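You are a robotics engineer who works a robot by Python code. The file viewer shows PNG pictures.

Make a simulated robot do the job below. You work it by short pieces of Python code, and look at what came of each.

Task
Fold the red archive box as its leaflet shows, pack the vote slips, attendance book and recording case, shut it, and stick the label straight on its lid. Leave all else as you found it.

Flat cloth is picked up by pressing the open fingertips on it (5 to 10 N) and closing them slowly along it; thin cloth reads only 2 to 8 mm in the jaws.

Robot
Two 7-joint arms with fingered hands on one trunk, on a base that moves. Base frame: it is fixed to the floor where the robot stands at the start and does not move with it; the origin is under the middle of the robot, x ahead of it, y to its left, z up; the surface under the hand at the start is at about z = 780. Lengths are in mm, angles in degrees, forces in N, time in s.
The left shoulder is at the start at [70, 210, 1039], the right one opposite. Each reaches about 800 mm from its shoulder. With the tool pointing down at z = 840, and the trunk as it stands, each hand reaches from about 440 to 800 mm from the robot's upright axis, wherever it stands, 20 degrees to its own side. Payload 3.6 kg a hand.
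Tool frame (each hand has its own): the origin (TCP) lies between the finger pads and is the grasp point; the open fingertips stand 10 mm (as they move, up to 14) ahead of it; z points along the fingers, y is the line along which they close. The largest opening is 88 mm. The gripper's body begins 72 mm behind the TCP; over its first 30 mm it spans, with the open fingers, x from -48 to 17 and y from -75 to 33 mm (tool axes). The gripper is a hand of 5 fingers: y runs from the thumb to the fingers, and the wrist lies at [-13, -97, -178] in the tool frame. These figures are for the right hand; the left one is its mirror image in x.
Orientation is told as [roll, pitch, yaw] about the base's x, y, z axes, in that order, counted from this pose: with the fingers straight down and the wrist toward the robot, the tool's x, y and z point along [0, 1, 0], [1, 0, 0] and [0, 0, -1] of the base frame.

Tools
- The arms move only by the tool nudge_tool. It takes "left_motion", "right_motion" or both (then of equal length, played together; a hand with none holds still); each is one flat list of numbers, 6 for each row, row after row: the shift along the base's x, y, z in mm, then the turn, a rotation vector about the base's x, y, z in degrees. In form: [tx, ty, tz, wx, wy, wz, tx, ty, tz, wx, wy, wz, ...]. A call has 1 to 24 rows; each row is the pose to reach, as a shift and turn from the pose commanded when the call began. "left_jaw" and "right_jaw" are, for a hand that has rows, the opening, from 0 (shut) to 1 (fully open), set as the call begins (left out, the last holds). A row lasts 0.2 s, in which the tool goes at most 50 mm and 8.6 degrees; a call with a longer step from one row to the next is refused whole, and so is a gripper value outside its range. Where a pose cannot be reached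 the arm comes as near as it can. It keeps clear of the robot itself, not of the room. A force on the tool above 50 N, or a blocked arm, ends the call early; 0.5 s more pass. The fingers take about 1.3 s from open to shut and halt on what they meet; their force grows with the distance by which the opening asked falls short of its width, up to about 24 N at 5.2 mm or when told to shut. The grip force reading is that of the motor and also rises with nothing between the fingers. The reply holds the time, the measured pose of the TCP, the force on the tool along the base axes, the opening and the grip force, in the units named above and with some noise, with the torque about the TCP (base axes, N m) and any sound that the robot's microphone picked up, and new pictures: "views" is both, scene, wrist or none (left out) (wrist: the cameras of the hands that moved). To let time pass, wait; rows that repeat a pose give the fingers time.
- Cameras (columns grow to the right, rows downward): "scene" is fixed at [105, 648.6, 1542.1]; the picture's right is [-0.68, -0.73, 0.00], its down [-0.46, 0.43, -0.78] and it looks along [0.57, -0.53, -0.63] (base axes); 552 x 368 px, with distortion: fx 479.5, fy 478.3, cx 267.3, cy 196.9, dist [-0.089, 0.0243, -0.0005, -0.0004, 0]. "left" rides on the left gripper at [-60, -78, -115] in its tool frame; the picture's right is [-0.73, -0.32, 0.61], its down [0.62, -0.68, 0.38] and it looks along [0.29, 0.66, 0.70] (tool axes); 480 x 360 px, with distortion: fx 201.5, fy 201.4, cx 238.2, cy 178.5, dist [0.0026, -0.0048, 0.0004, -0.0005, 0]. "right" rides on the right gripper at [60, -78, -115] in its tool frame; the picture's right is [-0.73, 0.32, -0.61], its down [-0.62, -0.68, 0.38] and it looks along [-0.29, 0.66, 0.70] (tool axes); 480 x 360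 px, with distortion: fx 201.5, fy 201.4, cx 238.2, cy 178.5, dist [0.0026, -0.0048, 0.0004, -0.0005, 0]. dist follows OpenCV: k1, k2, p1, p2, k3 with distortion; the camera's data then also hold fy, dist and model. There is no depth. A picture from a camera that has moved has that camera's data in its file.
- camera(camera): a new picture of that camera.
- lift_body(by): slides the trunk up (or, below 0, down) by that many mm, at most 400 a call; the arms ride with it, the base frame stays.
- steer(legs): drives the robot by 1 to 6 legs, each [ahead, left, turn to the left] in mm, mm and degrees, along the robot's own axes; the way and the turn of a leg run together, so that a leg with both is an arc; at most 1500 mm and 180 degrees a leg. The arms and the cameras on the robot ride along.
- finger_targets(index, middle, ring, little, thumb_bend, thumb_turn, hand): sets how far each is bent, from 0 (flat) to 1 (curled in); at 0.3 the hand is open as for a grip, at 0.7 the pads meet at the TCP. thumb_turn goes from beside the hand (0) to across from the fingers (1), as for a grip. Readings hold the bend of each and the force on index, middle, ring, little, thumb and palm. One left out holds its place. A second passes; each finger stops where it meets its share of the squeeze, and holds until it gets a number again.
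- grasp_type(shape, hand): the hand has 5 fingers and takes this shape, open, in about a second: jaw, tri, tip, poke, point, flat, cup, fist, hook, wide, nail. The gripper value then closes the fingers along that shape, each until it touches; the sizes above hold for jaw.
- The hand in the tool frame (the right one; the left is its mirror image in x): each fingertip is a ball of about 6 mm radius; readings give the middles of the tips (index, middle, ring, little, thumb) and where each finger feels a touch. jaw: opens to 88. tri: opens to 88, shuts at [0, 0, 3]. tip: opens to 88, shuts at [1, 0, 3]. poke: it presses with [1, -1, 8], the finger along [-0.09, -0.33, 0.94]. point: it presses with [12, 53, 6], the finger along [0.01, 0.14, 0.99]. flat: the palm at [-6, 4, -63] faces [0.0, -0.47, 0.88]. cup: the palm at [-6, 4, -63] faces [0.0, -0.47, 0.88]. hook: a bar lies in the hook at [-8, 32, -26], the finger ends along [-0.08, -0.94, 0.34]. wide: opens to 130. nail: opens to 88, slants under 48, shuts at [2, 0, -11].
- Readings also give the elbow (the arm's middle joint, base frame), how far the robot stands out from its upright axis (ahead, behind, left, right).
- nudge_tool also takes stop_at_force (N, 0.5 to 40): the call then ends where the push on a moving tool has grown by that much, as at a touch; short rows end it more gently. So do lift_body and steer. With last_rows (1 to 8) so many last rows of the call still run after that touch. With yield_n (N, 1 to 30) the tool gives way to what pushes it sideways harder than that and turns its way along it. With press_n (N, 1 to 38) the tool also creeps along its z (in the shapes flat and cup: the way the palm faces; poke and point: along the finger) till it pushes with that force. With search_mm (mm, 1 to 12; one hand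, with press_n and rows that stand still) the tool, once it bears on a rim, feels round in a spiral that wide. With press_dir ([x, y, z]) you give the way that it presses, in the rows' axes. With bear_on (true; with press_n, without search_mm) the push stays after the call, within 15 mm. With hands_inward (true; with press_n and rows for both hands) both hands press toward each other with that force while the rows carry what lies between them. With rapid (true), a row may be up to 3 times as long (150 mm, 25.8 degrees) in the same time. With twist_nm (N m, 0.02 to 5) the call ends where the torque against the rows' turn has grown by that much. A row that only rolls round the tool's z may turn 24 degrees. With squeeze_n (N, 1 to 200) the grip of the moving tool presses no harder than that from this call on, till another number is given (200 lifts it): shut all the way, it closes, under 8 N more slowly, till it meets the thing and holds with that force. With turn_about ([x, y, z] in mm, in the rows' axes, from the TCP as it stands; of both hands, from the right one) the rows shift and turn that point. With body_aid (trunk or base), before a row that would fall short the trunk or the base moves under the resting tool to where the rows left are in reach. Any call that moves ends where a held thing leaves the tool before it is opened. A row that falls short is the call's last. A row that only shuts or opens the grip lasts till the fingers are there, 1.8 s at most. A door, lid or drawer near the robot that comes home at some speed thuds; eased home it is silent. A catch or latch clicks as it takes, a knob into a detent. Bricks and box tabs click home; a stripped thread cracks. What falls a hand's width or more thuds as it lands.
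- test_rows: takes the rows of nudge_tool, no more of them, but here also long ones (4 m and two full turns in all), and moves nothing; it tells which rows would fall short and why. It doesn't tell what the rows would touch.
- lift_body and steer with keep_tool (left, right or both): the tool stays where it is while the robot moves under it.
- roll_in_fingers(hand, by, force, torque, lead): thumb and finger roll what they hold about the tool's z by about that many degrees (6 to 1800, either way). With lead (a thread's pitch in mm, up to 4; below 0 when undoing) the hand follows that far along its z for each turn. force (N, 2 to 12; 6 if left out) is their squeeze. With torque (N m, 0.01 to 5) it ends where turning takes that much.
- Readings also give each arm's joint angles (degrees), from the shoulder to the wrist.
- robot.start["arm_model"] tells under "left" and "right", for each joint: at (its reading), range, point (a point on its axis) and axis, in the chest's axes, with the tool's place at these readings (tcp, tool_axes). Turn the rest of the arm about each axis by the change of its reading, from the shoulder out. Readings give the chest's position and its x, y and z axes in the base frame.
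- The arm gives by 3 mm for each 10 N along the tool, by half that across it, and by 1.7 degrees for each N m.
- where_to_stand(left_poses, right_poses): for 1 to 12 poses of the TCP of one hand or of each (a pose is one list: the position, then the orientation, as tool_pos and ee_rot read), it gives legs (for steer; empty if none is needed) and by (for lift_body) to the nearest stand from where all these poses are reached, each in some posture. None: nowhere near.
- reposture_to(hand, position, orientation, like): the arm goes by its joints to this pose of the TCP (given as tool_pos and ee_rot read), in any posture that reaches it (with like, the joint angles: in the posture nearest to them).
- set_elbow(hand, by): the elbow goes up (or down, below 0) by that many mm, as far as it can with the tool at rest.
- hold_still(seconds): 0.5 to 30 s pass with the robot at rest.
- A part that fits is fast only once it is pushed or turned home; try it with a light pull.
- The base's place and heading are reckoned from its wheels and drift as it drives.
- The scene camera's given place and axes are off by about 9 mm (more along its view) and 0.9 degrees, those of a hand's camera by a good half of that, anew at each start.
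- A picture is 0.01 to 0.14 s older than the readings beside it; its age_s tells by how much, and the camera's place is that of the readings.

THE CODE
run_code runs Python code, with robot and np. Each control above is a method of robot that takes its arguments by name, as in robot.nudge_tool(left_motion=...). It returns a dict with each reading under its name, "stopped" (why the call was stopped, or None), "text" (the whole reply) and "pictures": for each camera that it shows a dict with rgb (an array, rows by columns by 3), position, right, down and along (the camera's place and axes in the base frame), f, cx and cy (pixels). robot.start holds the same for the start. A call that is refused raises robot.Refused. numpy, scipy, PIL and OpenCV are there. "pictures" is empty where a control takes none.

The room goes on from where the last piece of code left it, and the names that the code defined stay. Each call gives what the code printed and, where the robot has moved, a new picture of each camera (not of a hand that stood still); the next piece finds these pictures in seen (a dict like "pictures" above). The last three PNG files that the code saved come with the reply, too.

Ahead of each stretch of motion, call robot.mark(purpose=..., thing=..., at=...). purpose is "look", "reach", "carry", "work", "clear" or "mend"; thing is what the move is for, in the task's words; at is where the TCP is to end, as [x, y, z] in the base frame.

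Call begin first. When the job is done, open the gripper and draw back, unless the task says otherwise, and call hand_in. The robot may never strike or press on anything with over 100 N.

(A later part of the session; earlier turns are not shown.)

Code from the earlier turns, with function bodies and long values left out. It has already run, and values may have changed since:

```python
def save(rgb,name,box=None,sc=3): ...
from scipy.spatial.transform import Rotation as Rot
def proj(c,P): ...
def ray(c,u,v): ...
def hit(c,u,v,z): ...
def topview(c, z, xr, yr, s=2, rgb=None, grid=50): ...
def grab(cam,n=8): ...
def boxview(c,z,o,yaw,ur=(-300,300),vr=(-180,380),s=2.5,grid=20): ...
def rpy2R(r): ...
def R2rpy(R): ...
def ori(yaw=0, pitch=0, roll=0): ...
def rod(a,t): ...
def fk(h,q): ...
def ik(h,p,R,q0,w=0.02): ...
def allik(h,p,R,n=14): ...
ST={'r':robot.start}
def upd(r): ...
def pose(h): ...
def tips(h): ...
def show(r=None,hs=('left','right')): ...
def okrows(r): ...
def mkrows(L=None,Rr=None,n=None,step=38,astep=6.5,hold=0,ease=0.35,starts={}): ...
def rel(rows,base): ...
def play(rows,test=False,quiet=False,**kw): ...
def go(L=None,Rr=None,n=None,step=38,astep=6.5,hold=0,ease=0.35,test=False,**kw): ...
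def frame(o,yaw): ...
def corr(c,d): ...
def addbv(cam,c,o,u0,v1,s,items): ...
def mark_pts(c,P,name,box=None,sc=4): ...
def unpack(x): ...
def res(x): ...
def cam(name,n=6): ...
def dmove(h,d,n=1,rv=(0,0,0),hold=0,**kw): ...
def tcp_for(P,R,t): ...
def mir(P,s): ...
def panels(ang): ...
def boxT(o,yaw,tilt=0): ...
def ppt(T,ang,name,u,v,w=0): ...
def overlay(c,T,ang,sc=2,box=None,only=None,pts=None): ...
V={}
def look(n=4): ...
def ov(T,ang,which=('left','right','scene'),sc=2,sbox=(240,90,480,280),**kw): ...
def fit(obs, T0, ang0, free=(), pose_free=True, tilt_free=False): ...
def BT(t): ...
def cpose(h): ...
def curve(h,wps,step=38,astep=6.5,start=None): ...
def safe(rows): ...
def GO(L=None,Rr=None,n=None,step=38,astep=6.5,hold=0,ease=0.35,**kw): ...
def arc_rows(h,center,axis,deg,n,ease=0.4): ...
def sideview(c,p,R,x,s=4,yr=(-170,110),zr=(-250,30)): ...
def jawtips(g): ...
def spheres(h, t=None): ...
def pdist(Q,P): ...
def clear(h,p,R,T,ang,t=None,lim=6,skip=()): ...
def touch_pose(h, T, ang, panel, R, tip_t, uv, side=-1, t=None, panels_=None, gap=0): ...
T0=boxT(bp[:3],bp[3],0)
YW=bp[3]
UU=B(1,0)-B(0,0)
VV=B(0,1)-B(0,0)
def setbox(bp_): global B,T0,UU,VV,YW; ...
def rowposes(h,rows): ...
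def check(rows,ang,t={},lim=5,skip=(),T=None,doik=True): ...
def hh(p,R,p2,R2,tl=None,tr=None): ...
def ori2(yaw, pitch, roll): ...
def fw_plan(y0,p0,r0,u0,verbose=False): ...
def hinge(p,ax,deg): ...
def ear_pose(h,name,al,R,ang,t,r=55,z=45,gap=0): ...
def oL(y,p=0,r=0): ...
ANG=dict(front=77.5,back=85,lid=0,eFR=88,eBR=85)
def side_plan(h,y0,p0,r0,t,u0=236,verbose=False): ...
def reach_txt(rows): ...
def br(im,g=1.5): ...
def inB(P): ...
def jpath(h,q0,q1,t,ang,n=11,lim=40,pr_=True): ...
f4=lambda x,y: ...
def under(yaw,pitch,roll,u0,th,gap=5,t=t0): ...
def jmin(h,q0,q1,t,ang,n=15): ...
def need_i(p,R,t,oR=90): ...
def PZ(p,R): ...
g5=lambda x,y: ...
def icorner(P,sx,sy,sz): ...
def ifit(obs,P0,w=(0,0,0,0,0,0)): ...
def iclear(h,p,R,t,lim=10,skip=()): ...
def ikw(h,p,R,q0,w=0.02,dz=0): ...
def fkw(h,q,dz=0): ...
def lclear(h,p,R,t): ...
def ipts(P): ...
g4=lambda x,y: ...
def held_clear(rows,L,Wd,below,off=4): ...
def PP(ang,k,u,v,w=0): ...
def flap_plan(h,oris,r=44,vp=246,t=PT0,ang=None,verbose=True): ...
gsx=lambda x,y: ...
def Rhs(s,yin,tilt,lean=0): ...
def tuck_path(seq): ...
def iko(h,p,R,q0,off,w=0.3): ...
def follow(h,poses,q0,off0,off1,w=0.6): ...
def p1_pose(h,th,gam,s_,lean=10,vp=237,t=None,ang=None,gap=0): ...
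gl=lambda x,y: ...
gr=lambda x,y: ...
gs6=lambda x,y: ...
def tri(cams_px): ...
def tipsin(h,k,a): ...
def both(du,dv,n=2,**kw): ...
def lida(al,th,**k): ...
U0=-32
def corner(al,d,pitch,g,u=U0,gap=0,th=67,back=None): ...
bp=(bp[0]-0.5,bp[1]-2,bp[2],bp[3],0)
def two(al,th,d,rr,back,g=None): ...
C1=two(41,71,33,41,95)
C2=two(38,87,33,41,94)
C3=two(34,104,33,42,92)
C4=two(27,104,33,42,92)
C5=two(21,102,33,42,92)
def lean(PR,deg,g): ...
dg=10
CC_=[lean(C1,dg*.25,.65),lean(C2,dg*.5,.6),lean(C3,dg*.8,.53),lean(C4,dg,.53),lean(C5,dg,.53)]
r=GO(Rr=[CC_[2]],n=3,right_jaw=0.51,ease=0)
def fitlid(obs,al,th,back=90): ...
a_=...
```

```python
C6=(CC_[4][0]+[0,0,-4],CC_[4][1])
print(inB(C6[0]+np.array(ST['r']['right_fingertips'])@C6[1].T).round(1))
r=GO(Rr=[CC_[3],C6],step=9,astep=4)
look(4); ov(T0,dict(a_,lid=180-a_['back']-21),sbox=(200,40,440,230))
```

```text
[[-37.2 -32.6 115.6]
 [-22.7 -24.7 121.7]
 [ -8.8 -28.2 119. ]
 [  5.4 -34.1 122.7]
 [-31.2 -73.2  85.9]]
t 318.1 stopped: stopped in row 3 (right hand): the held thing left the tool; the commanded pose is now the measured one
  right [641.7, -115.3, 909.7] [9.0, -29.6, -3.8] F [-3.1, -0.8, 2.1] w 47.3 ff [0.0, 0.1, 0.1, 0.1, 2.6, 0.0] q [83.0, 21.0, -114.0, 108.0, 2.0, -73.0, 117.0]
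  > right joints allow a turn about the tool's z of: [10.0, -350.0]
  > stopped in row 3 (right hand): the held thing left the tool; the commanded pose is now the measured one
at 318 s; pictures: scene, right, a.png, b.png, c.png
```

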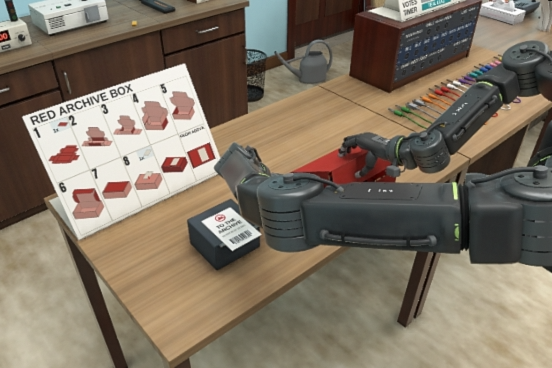

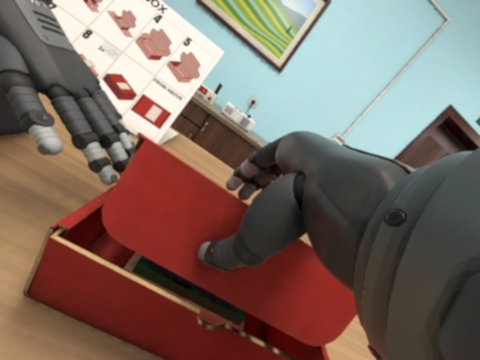

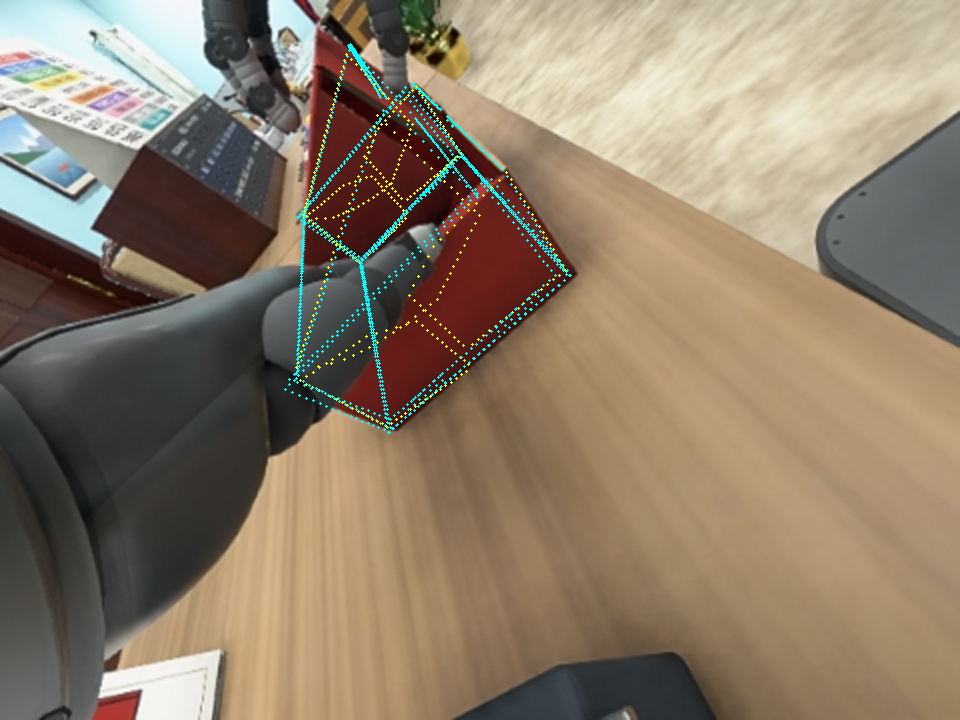

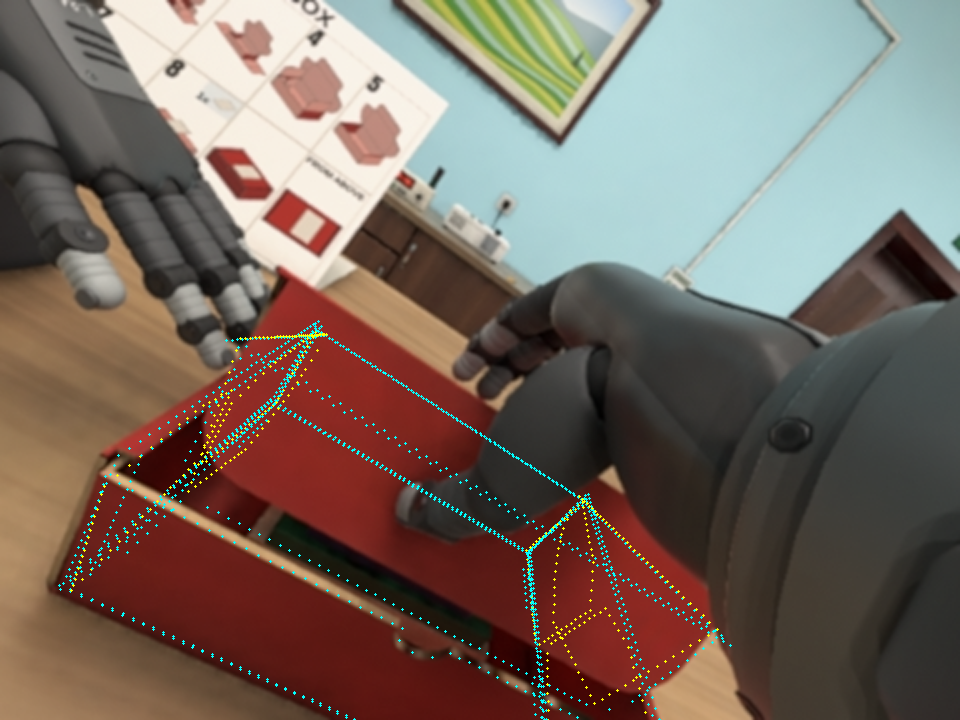

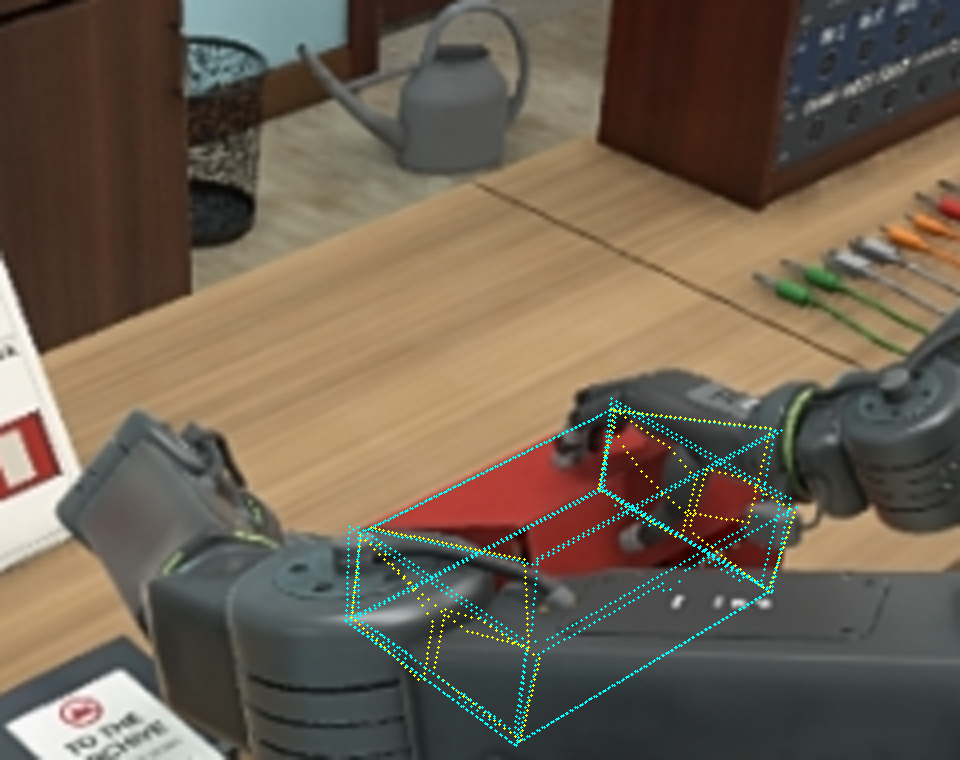

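```python
a_=fitlid([('right','lid',-108.4,294,140,136),('right','tuck',-99,355,105,230),('right','tuck',89,359,322,345),('left','lid',-108.4,294,157,34),('scene','lid',-108.4,294,*gsx(525,526))],29,100,back=94)
print(tipsin('right','lid',a_).round(1)[:3],tipsin('right','tuck',a_).round(1)[4]); print(ST['r']['right_fingertips'])
for al in (27,24,21): print(al,inB(PP(dict(a_,lid=180-a_['back']-al),'tuck',0,359,-2))[0].round(1))
ov(T0,a_,which=('right','left'))
```

```text
pose [ 686.3 -150.3  782.3   -4.1    0. ] {'lid': 53.9, 'tuck': 103.9, 'back': 94.9} res [-1.5 -0.9 -4.4 -8.4 -6.4  0.3 -0.1  0.2 -1.1 -1.4]
alpha 31.2 tuck tip [ -0.  -74.5  85.1] wall top [ 50.  -83.1  71.7]
[[-37.1 262.  -11.2]
 [-23.  259.7 -11.2]
 [ -9.4 260.4 -11.8]] [-32.  335.8  -9.2]
[[4.8, 27.9, 3.3], [-9.4, 28.9, 3.0], [-22.7, 29.0, 0.0], [-36.3, 30.1, -10.1], [0.1, -32.8, 2.2]]
27 [  0.  -75.1  74.5]
24 [  0.  -75.   66.9]
21 [ -0.  -74.6  59.3]
at 318 s; pictures: a.png, b.png
```

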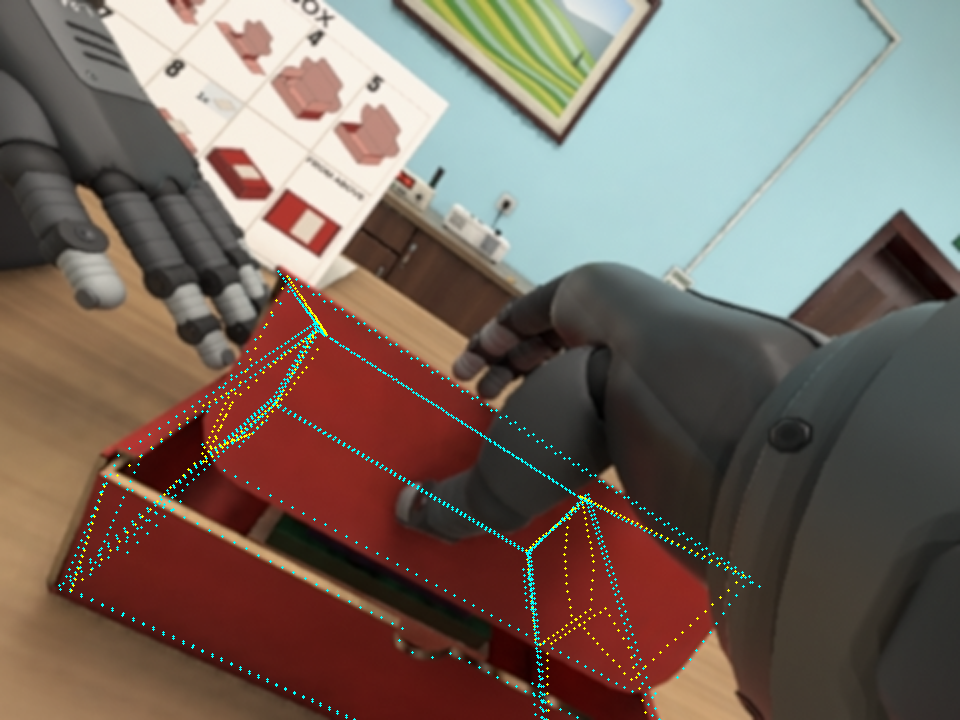

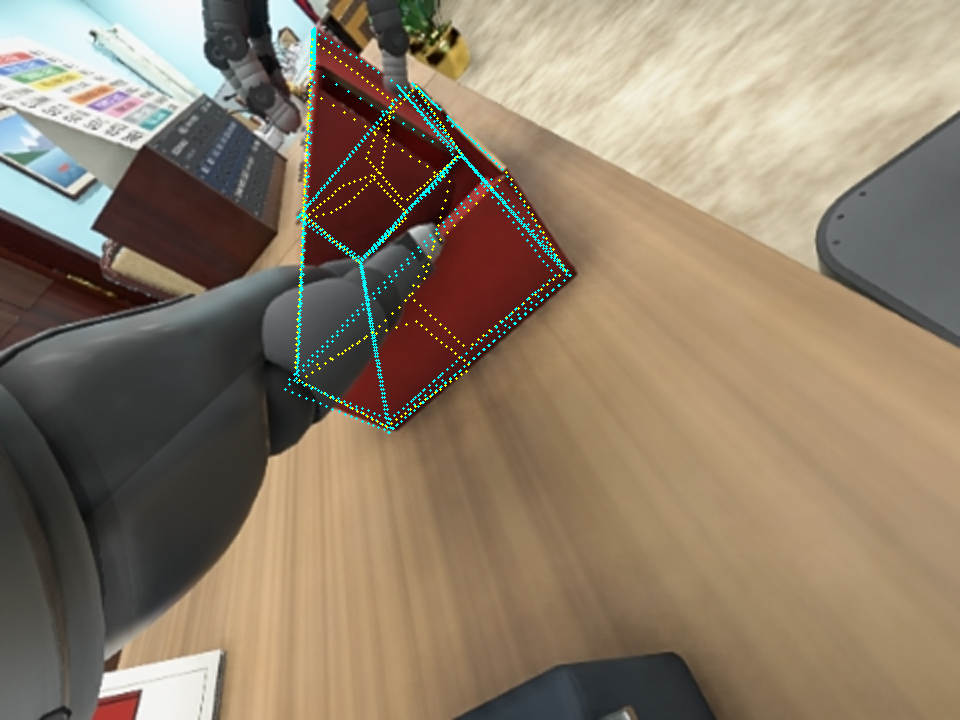

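```python
p,R=cpose('right'); tt=np.array(ST['r']['right_fingertips'][4]); Th=p+R@tt; H=PP(a_,'back',0,149,0)
def about_hinge(deg,lag,back):
    Q=Rot.from_rotvec(UU*np.radians(deg)).as_matrix(); T2=H+Q@(Th-H)+VV*back; R2=Rot.from_rotvec(UU*np.radians(deg-lag)).as_matrix()@R
    print(inB(T2).round(1)); return T2-R2@tt,R2
Wc=[about_hinge(1.5,0.5,4),about_hinge(6,2,4.5),about_hinge(10,3.5,4)]
print(reach_txt(mkrows(Rr=Wc,step=7,astep=3)))
r=GO(Rr=Wc,step=7,astep=3)
look(4); ov(T0,dict(a_,lid=180-a_['back']-21,tuck=108),which=('right','left'))
```

```text
[[-32.2 -70.8 104.8]]
[[-32.2 -72.4  93.4]]
[[-32.2 -74.1  83.2]]
every row is in reach
t 319.6 stopped: None
  right [638.9, -115.4, 889.0] [9.0, -36.1, -3.9] F [-4.1, 0.6, 2.0] w 44.2 ff [0.0, 0.1, 0.0, 0.0, 3.7, 0.1] q [78.0, 20.0, -118.0, 105.0, -10.0, -77.0, 122.0]
  > right joints allow a turn about the tool's z of: [10.0, -350.0]
at 320 s; pictures: scene, right, a.png, b.png
```

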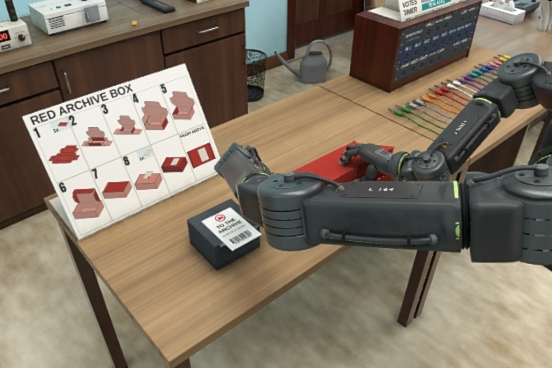

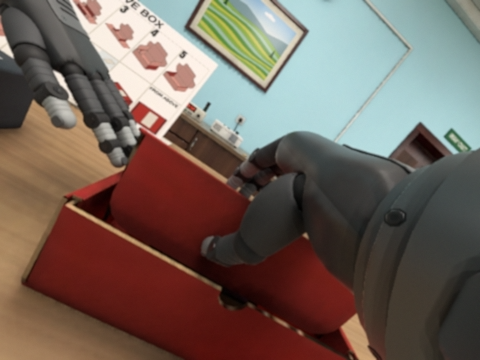

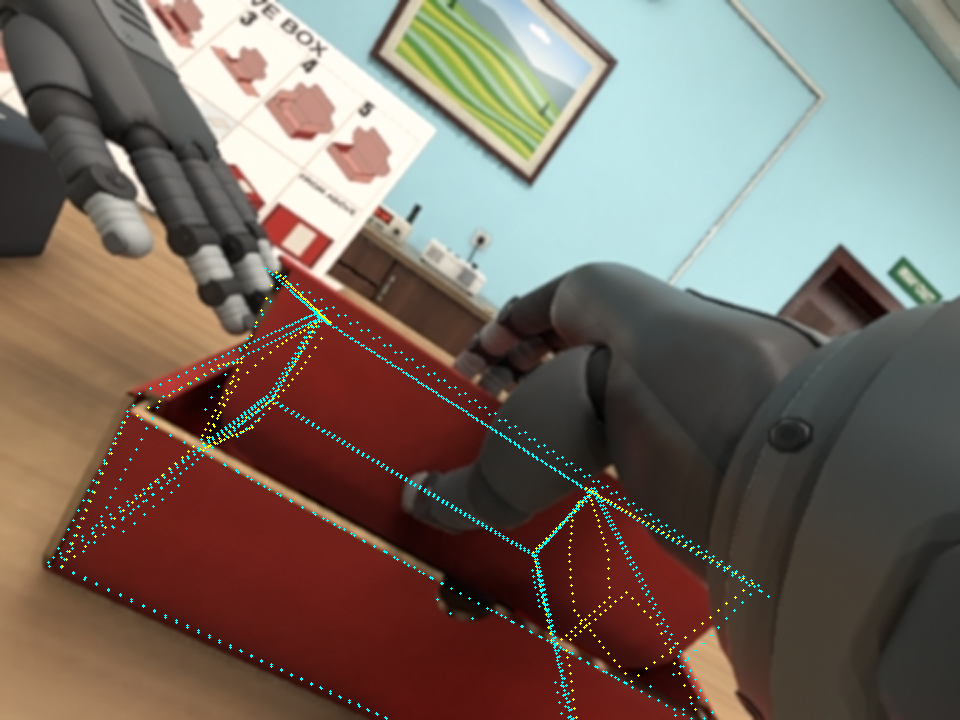

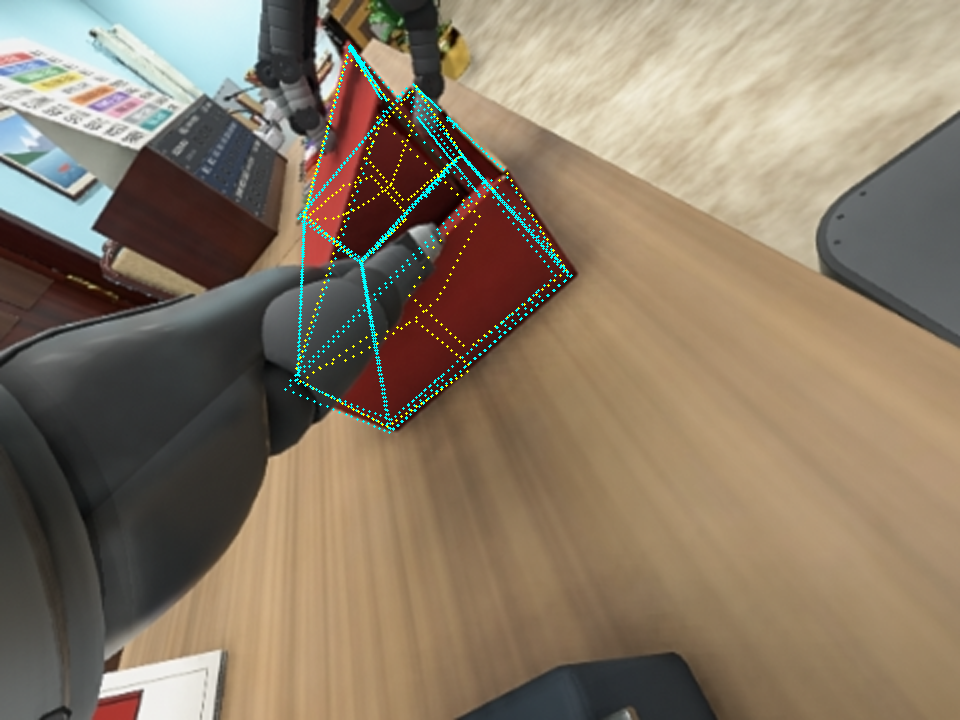

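```python
fn=np.array(ST['r']['right_fingertips']); ftip=(fn[0]+fn[1])/2; print(tipsin('right','lid',dict(a_,lid=180-a_['back']-21.5)).round(1)[:3])
def lidpose(al,pitch,ft,d=34,ln=8):
    a=dict(a_,lid=180-a_['back']-al); R=ori(YW,pitch)@Rot.from_euler('y',ln,degrees=True).as_matrix()
    return tcp_for(PP(a,'lid',U0+3,294-d,-9),R,ft),R
Wd=[lidpose(20.5,27,ftip,ln=10),lidpose(19,16,ftip,ln=9),lidpose(16,8,ftip),lidpose(12,4,ftip)]
for (p,R),al in zip(Wd,(20.5,19,16,12)): print(inB(p+fn@R.T)[[0,4]].round(),clear('right',p,R,T0,dict(a_,lid=180-a_['back']-al,tuck=94),t=fn,lim=8))
r=GO(Rr=Wd,step=8,astep=5)
look(4); ov(T0,dict(a_,lid=180-a_['back']-12,tuck=92),sbox=(200,40,440,230))
```

```text
[[-36.7 256.  -11.9]
 [-23.6 254.3 -10.5]
 [ -9.1 254.5 -12.3]]
[[-36. -32. 119.]
 [-31. -82.  95.]] ['lid:mT+0@(-22,259,-8)', 'tuck:tT-0@(-31,325,-8)']
[[-36. -33. 117.]
 [-31. -86. 102.]] ['lid:mT+0@(-22,259,-8)', 'tuck:tT+7@(-31,315,-15)']
[[-36. -35. 111.]
 [-31. -90. 104.]] ['lid:mT+0@(-22,260,-8)']
[[-36. -37. 104.]
 [-31. -93. 101.]] ['lid:mT+0@(-22,260,-8)']
t 321.5 stopped: None
  right [624.2, -115.1, 887.1] [7.8, -4.3, -4.3] F [1.3, -0.3, 1.9] w 45.1 ff [0.1, 2.2, 0.0, 0.0, 0.1, 0.0] q [88.0, 20.0, -111.0, 102.0, 37.0, -63.0, 103.0]
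  > right joints allow a turn about the tool's z of: [100.0, -150.0]
at 321 s; pictures: scene, right, a.png, b.png, c.png
```

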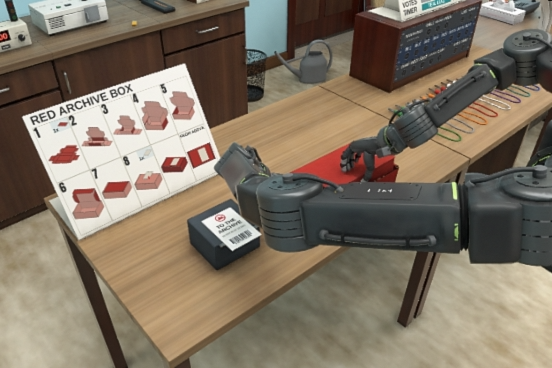

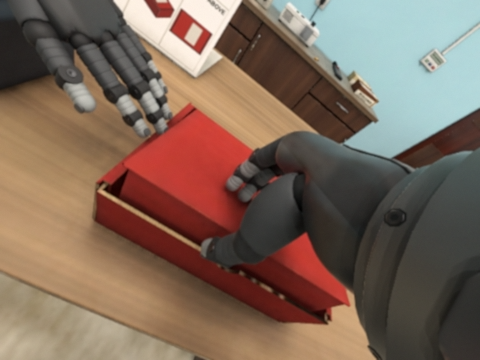

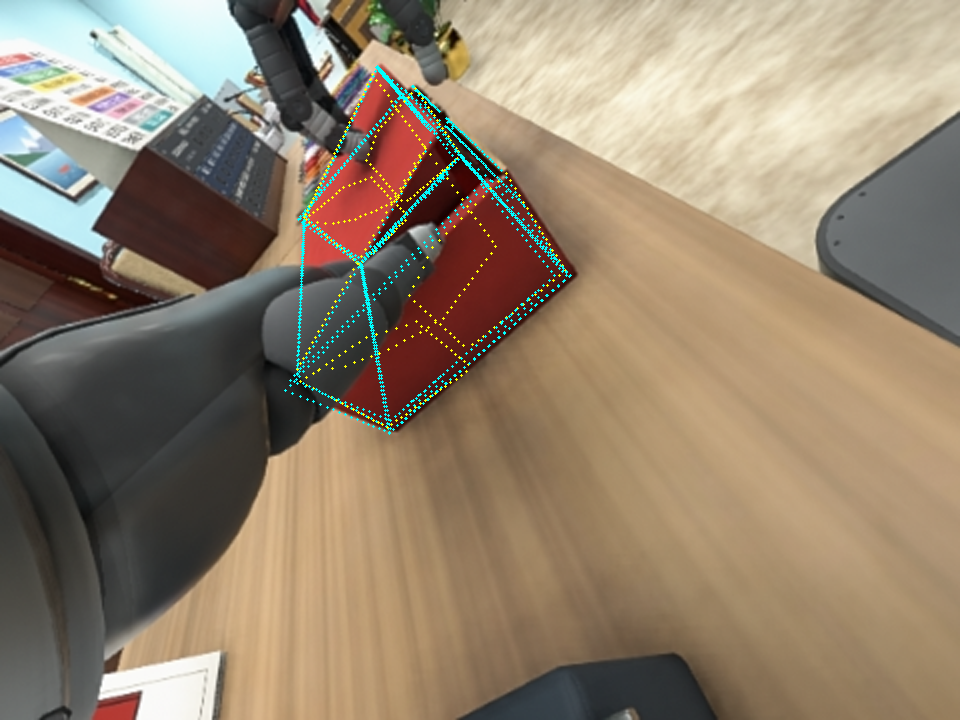

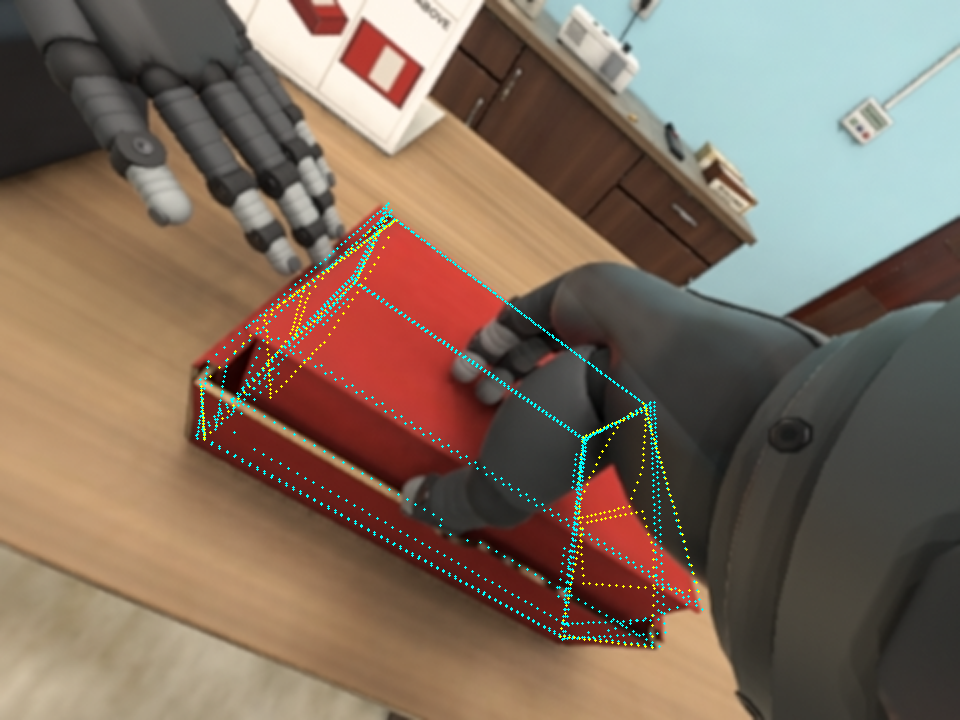

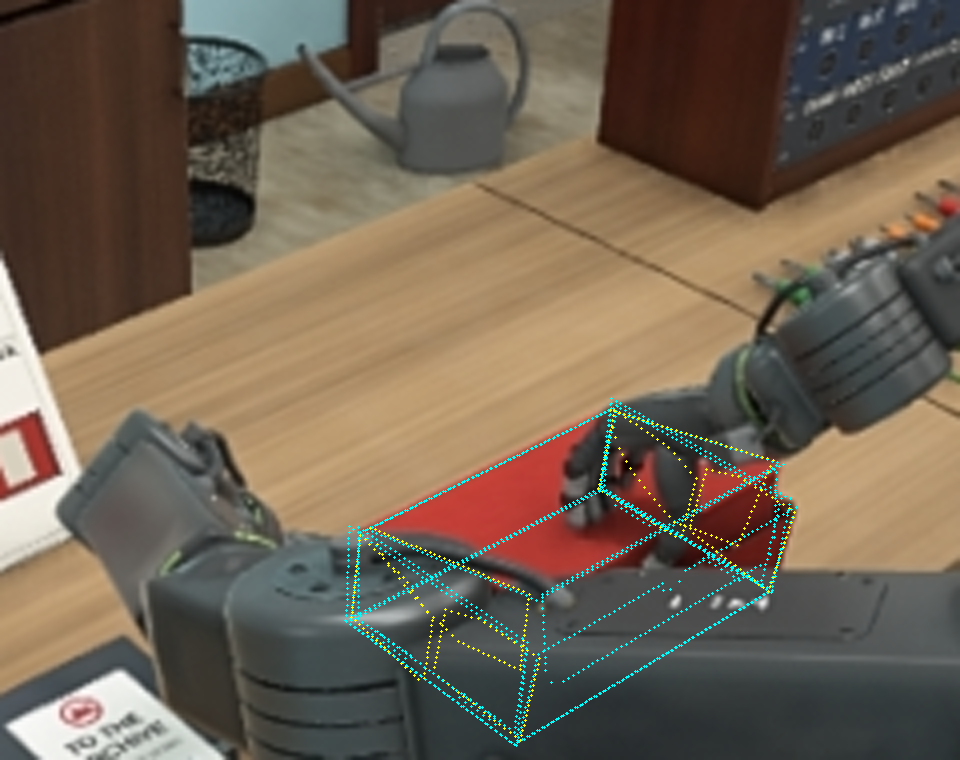

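```python
look(3)
print(V.keys())
save(V['scene']['rgb'],'s.png',(200,40,440,230),4)
```

```text
dict_keys(['scene', 'left', 'right'])
at 321 s; pictures: s.png
```

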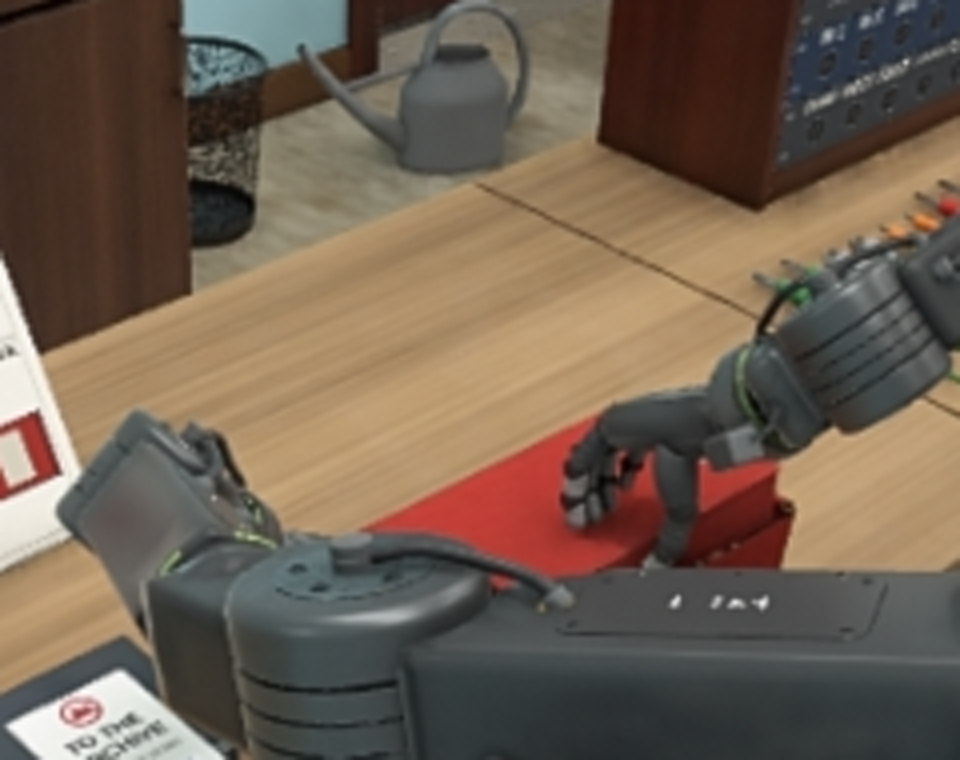

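```python
save(V['left']['rgb'],'a.png',None,2); save(V['right']['rgb'],'b.png',None,2); save(V['scene']['rgb'],'c.png',None,2)
show()
print(a_, ftip, U0)
print('left tips B',inB(tips('left')).round(1))
print('right tips B',inB(tips('right')).round(1))
for al in (12,8,5,2,0,-2):
    p,R=lidpose(al,4,ftip)
    tp=p+np.array(ST['r']['right_fingertips'])@R.T
    print(al,p.round(1),inB(tp).round(1)[[1,4]].tolist())
print(cpose('right')[0],cpose('left')[0])
```

```text
t 321.5 stopped: None
  left [690.9, 56.0, 836.1] [0.5, -4.7, -94.4] F [-0.3, 0.2, 15.1] w 0.0 ff [0.0, 15.0, 0.0, 0.0, 0.0, 0.0] q [73.0, 39.0, -94.0, 59.0, -49.0, 59.0, 94.0]
  right [624.2, -115.1, 887.1] [7.8, -4.3, -4.3] F [1.3, -0.3, 1.9] w 45.1 ff [0.1, 2.2, 0.0, 0.0, 0.1, 0.0] q [88.0, 20.0, -111.0, 102.0, 37.0, -63.0, 103.0]
  > right joints allow a turn about the tool's z of: [100.0, -150.0]
{'front': 83.6, 'back': np.float64(94.87741903143836), 'lid': np.float64(53.92345863719646), 'eFR': 88, 'eBR': 85, 'eFL': 87, 'eBL': 87, 'oL': 90, 'iL': 180, 'oR': 90, 'iR': 180, 'tuck': np.float64(103.90684989854843), 'dL': 97.98530726600292, 'dR': 97.83042602629143} [-1.85 27.75  3.35] -32
left tips B [[-126.8  -20.4   80.6]
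 [-118.4   -1.8   76.5]
 [-125.3   15.9   81.5]
 [-145.9   35.6   89.6]
 [-161.3  -44.9   96.7]]
right tips B [[-35.8 -36.4 104.3]
 [-21.  -36.5 102.8]
 [ -8.1 -35.4 103.9]
 [  6.8 -35.  112.1]
 [-30.8 -94.5  99.4]]
12 [ 623.6 -115.3  886.6] [[-20.9, -37.0, 102.1], [-30.4, -95.1, 99.0]]
8 [ 621.7 -115.2  879. ] [[-20.9, -38.9, 94.5], [-30.4, -97.0, 91.5]]
5 [ 620.6 -115.1  873.3] [[-20.9, -40.0, 88.8], [-30.4, -98.0, 85.8]]
2 [ 619.9 -115.1  867.5] [[-20.9, -40.8, 83.0], [-30.4, -98.8, 80.0]]
0 [ 619.5 -115.1  863.7] [[-20.9, -41.1, 79.2], [-30.4, -99.1, 76.1]]
-2 [ 619.3 -115.   859.8] [[-20.9, -41.3, 75.3], [-30.4, -99.4, 72.3]]
[ 623.94  -115.04   886.397] [690.96   55.96  830.513]
at 321 s; pictures: a.png, b.png, c.png
```

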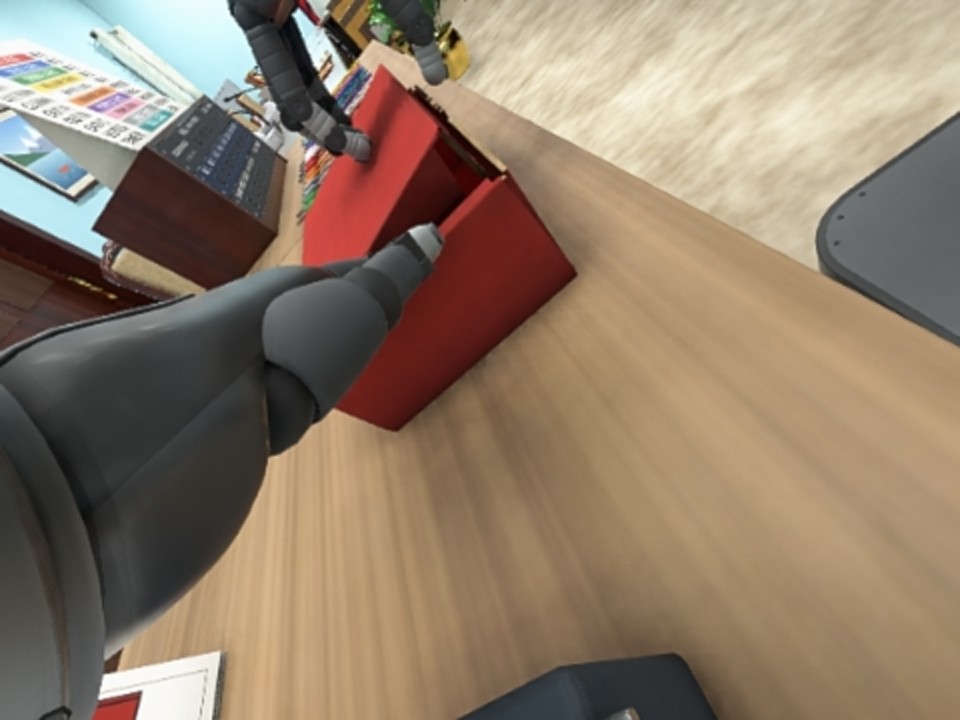

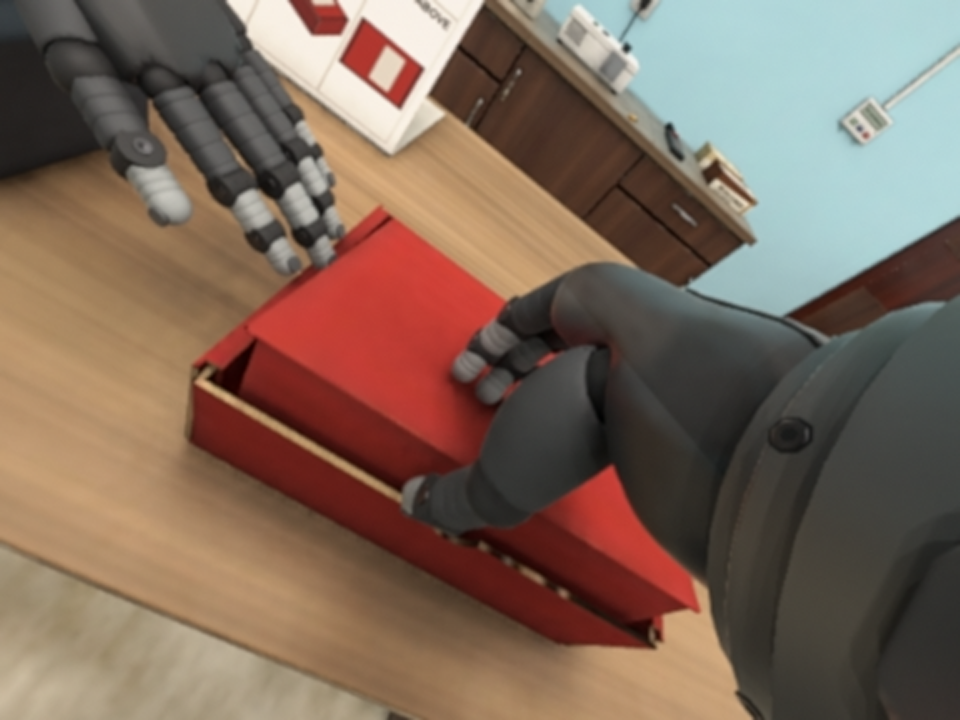

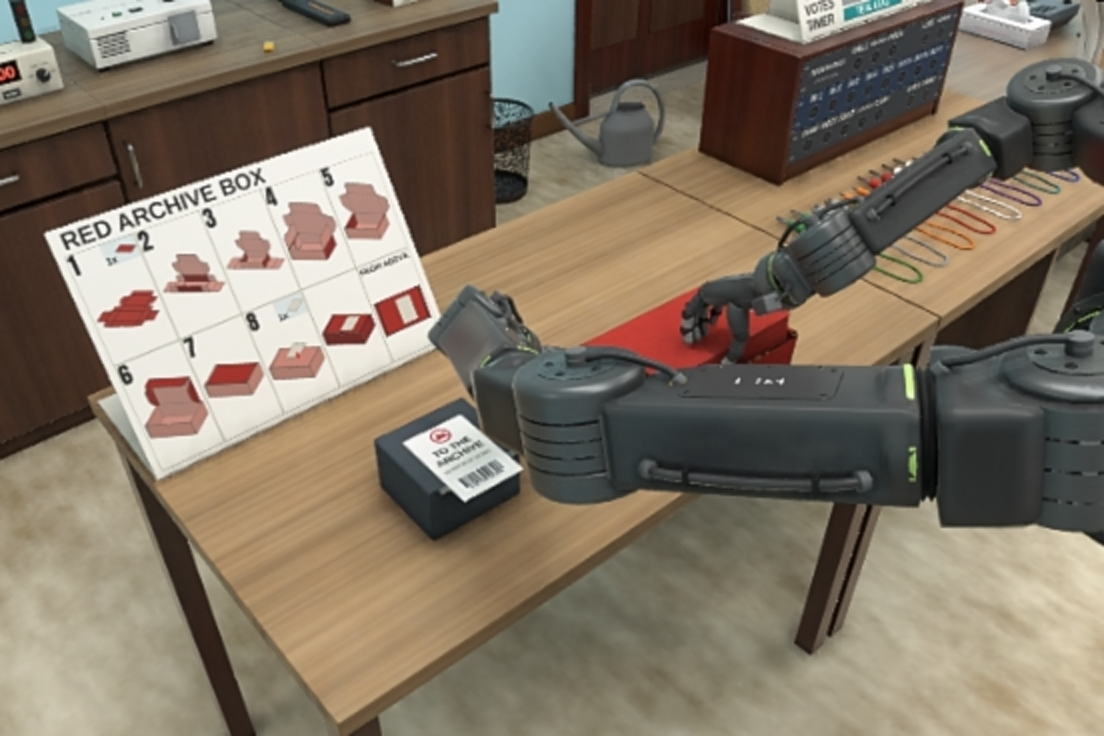

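```python
pL,RL=cpose('left')
tgt=pL+np.array([0,8,42.])
robot.mark(purpose='clear',thing='left wall of the box',at=tgt.round().tolist())
r=dmove('left',[0,8,42],n=3)
p,R=lidpose(-3,2,ftip)
robot.mark(purpose='work',thing='lid of the archive box',at=p.round().tolist())
r=GO(Rr=[lidpose(8,3.5,ftip),lidpose(4,3,ftip)],n=3)
print(inB(tips('right')).round(1)[[1,4]])
look(3)
save(V['left']['rgb'],'a.png',None,2); save(V['right']['rgb'],'b.png',None,2)
```

```text
t 322.8 stopped: None
  left [688.8, 67.0, 869.0] [0.0, -2.0, -94.4] F [-0.6, -0.1, -0.4] w 0.0 ff [0.0, 0.0, 0.0, 0.0, 0.0, 0.0] q [78.0, 42.0, -96.0, 65.0, -52.0, 61.0, 100.0]
  > left joints allow a turn about the tool's z of: [20.0, -40.0]
t 323.9 stopped: None
  right [620.8, -115.4, 873.0] [8.1, -3.1, -3.8] F [0.6, 0.6, 1.6] w 45.6 ff [0.1, 1.6, 0.0, 0.0, 0.0, 0.0] q [86.0, 20.0, -112.0, 102.0, 36.0, -61.0, 103.0]
  > right joints allow a turn about the tool's z of: [100.0, -150.0]
[[-21.2 -39.2  87. ]
 [-30.  -97.9  85.9]]
at 324 s; pictures: scene, right, left, a.png, b.png
```

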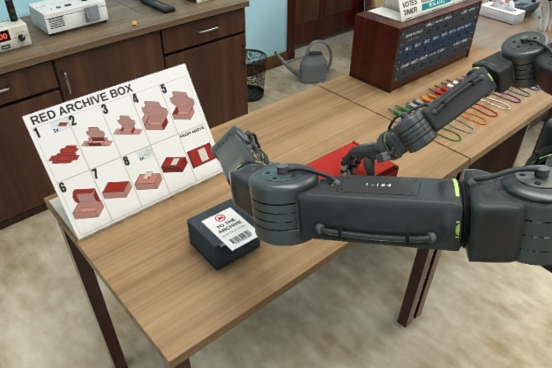

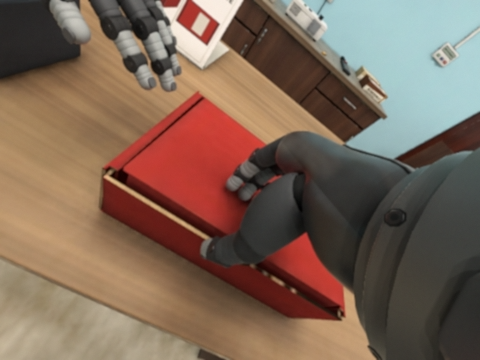

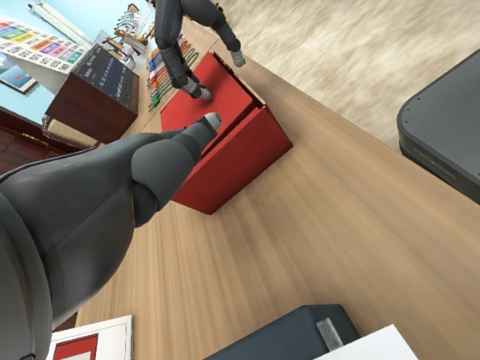

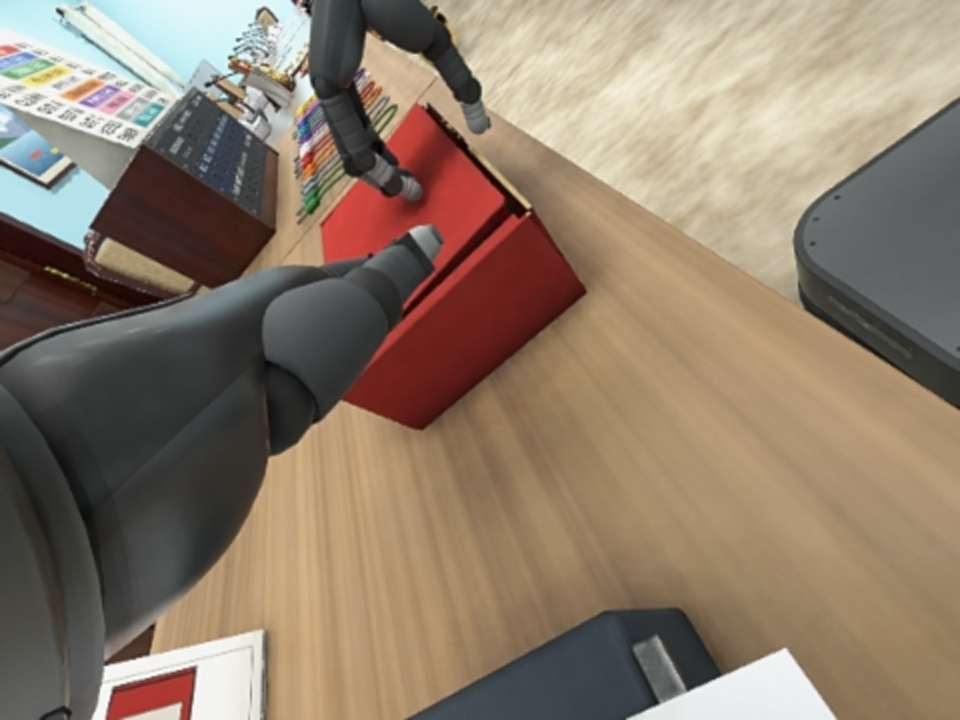

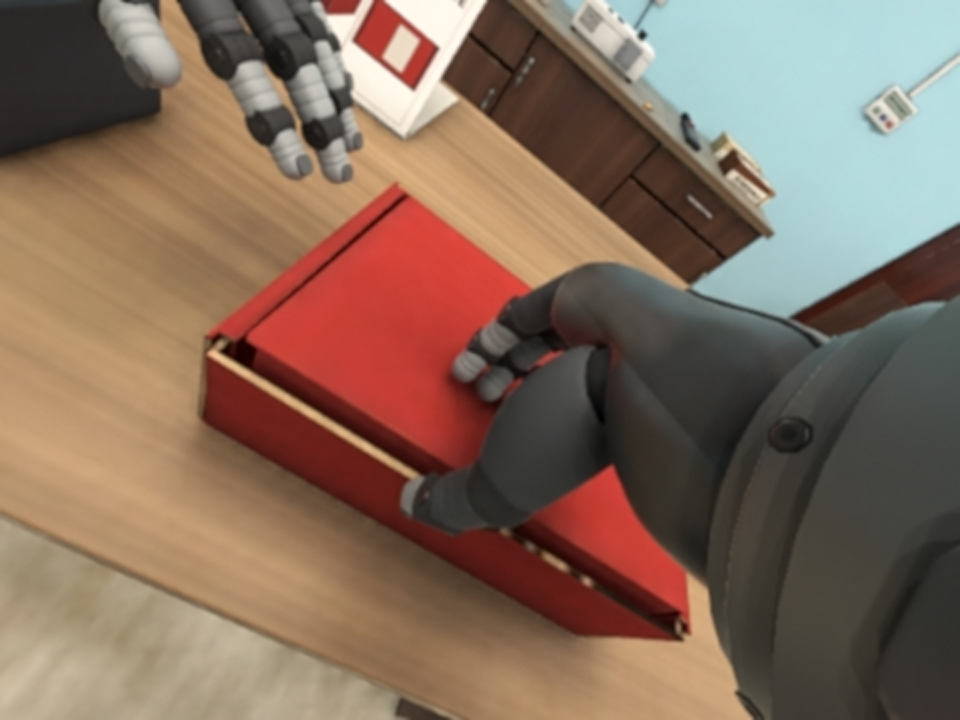

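```python
r=dmove('right',[-1,0,-18],n=9,stop_at_force=6)
print(inB(tips('right')).round(1)[[0,1,2,4]])
look(3)
save(V['left']['rgb'],'a.png',(120,20,360,240),4); save(V['right']['rgb'],'b.png',(70,60,400,340),3)
```

```text
t 326.1 stopped: stopped in row 9 (right hand): the force on the tool changed by as much as was asked; the commanded pose now lies on the row's line, as far along as the tool got
  right [620.5, -115.4, 862.8] [8.2, -3.3, -4.0] F [-0.6, 1.0, 4.0] w 44.5 ff [0.0, 4.3, 0.0, 0.1, 0.0, 0.0] q [85.0, 20.0, -112.0, 101.0, 35.0, -61.0, 104.0]
  > right joints allow a turn about the tool's z of: [110.0, -150.0]
  > stopped in row 9 (right hand): the force on the tool changed by as much as was asked; the commanded pose now lies on the row's line, as far along as the tool got
[[-35.4 -40.2  79.5]
 [-21.5 -41.3  77.1]
 [ -7.7 -39.   78.9]
 [-30.1 -98.2  75.6]]
at 326 s; pictures: scene, right, a.png, b.png
```

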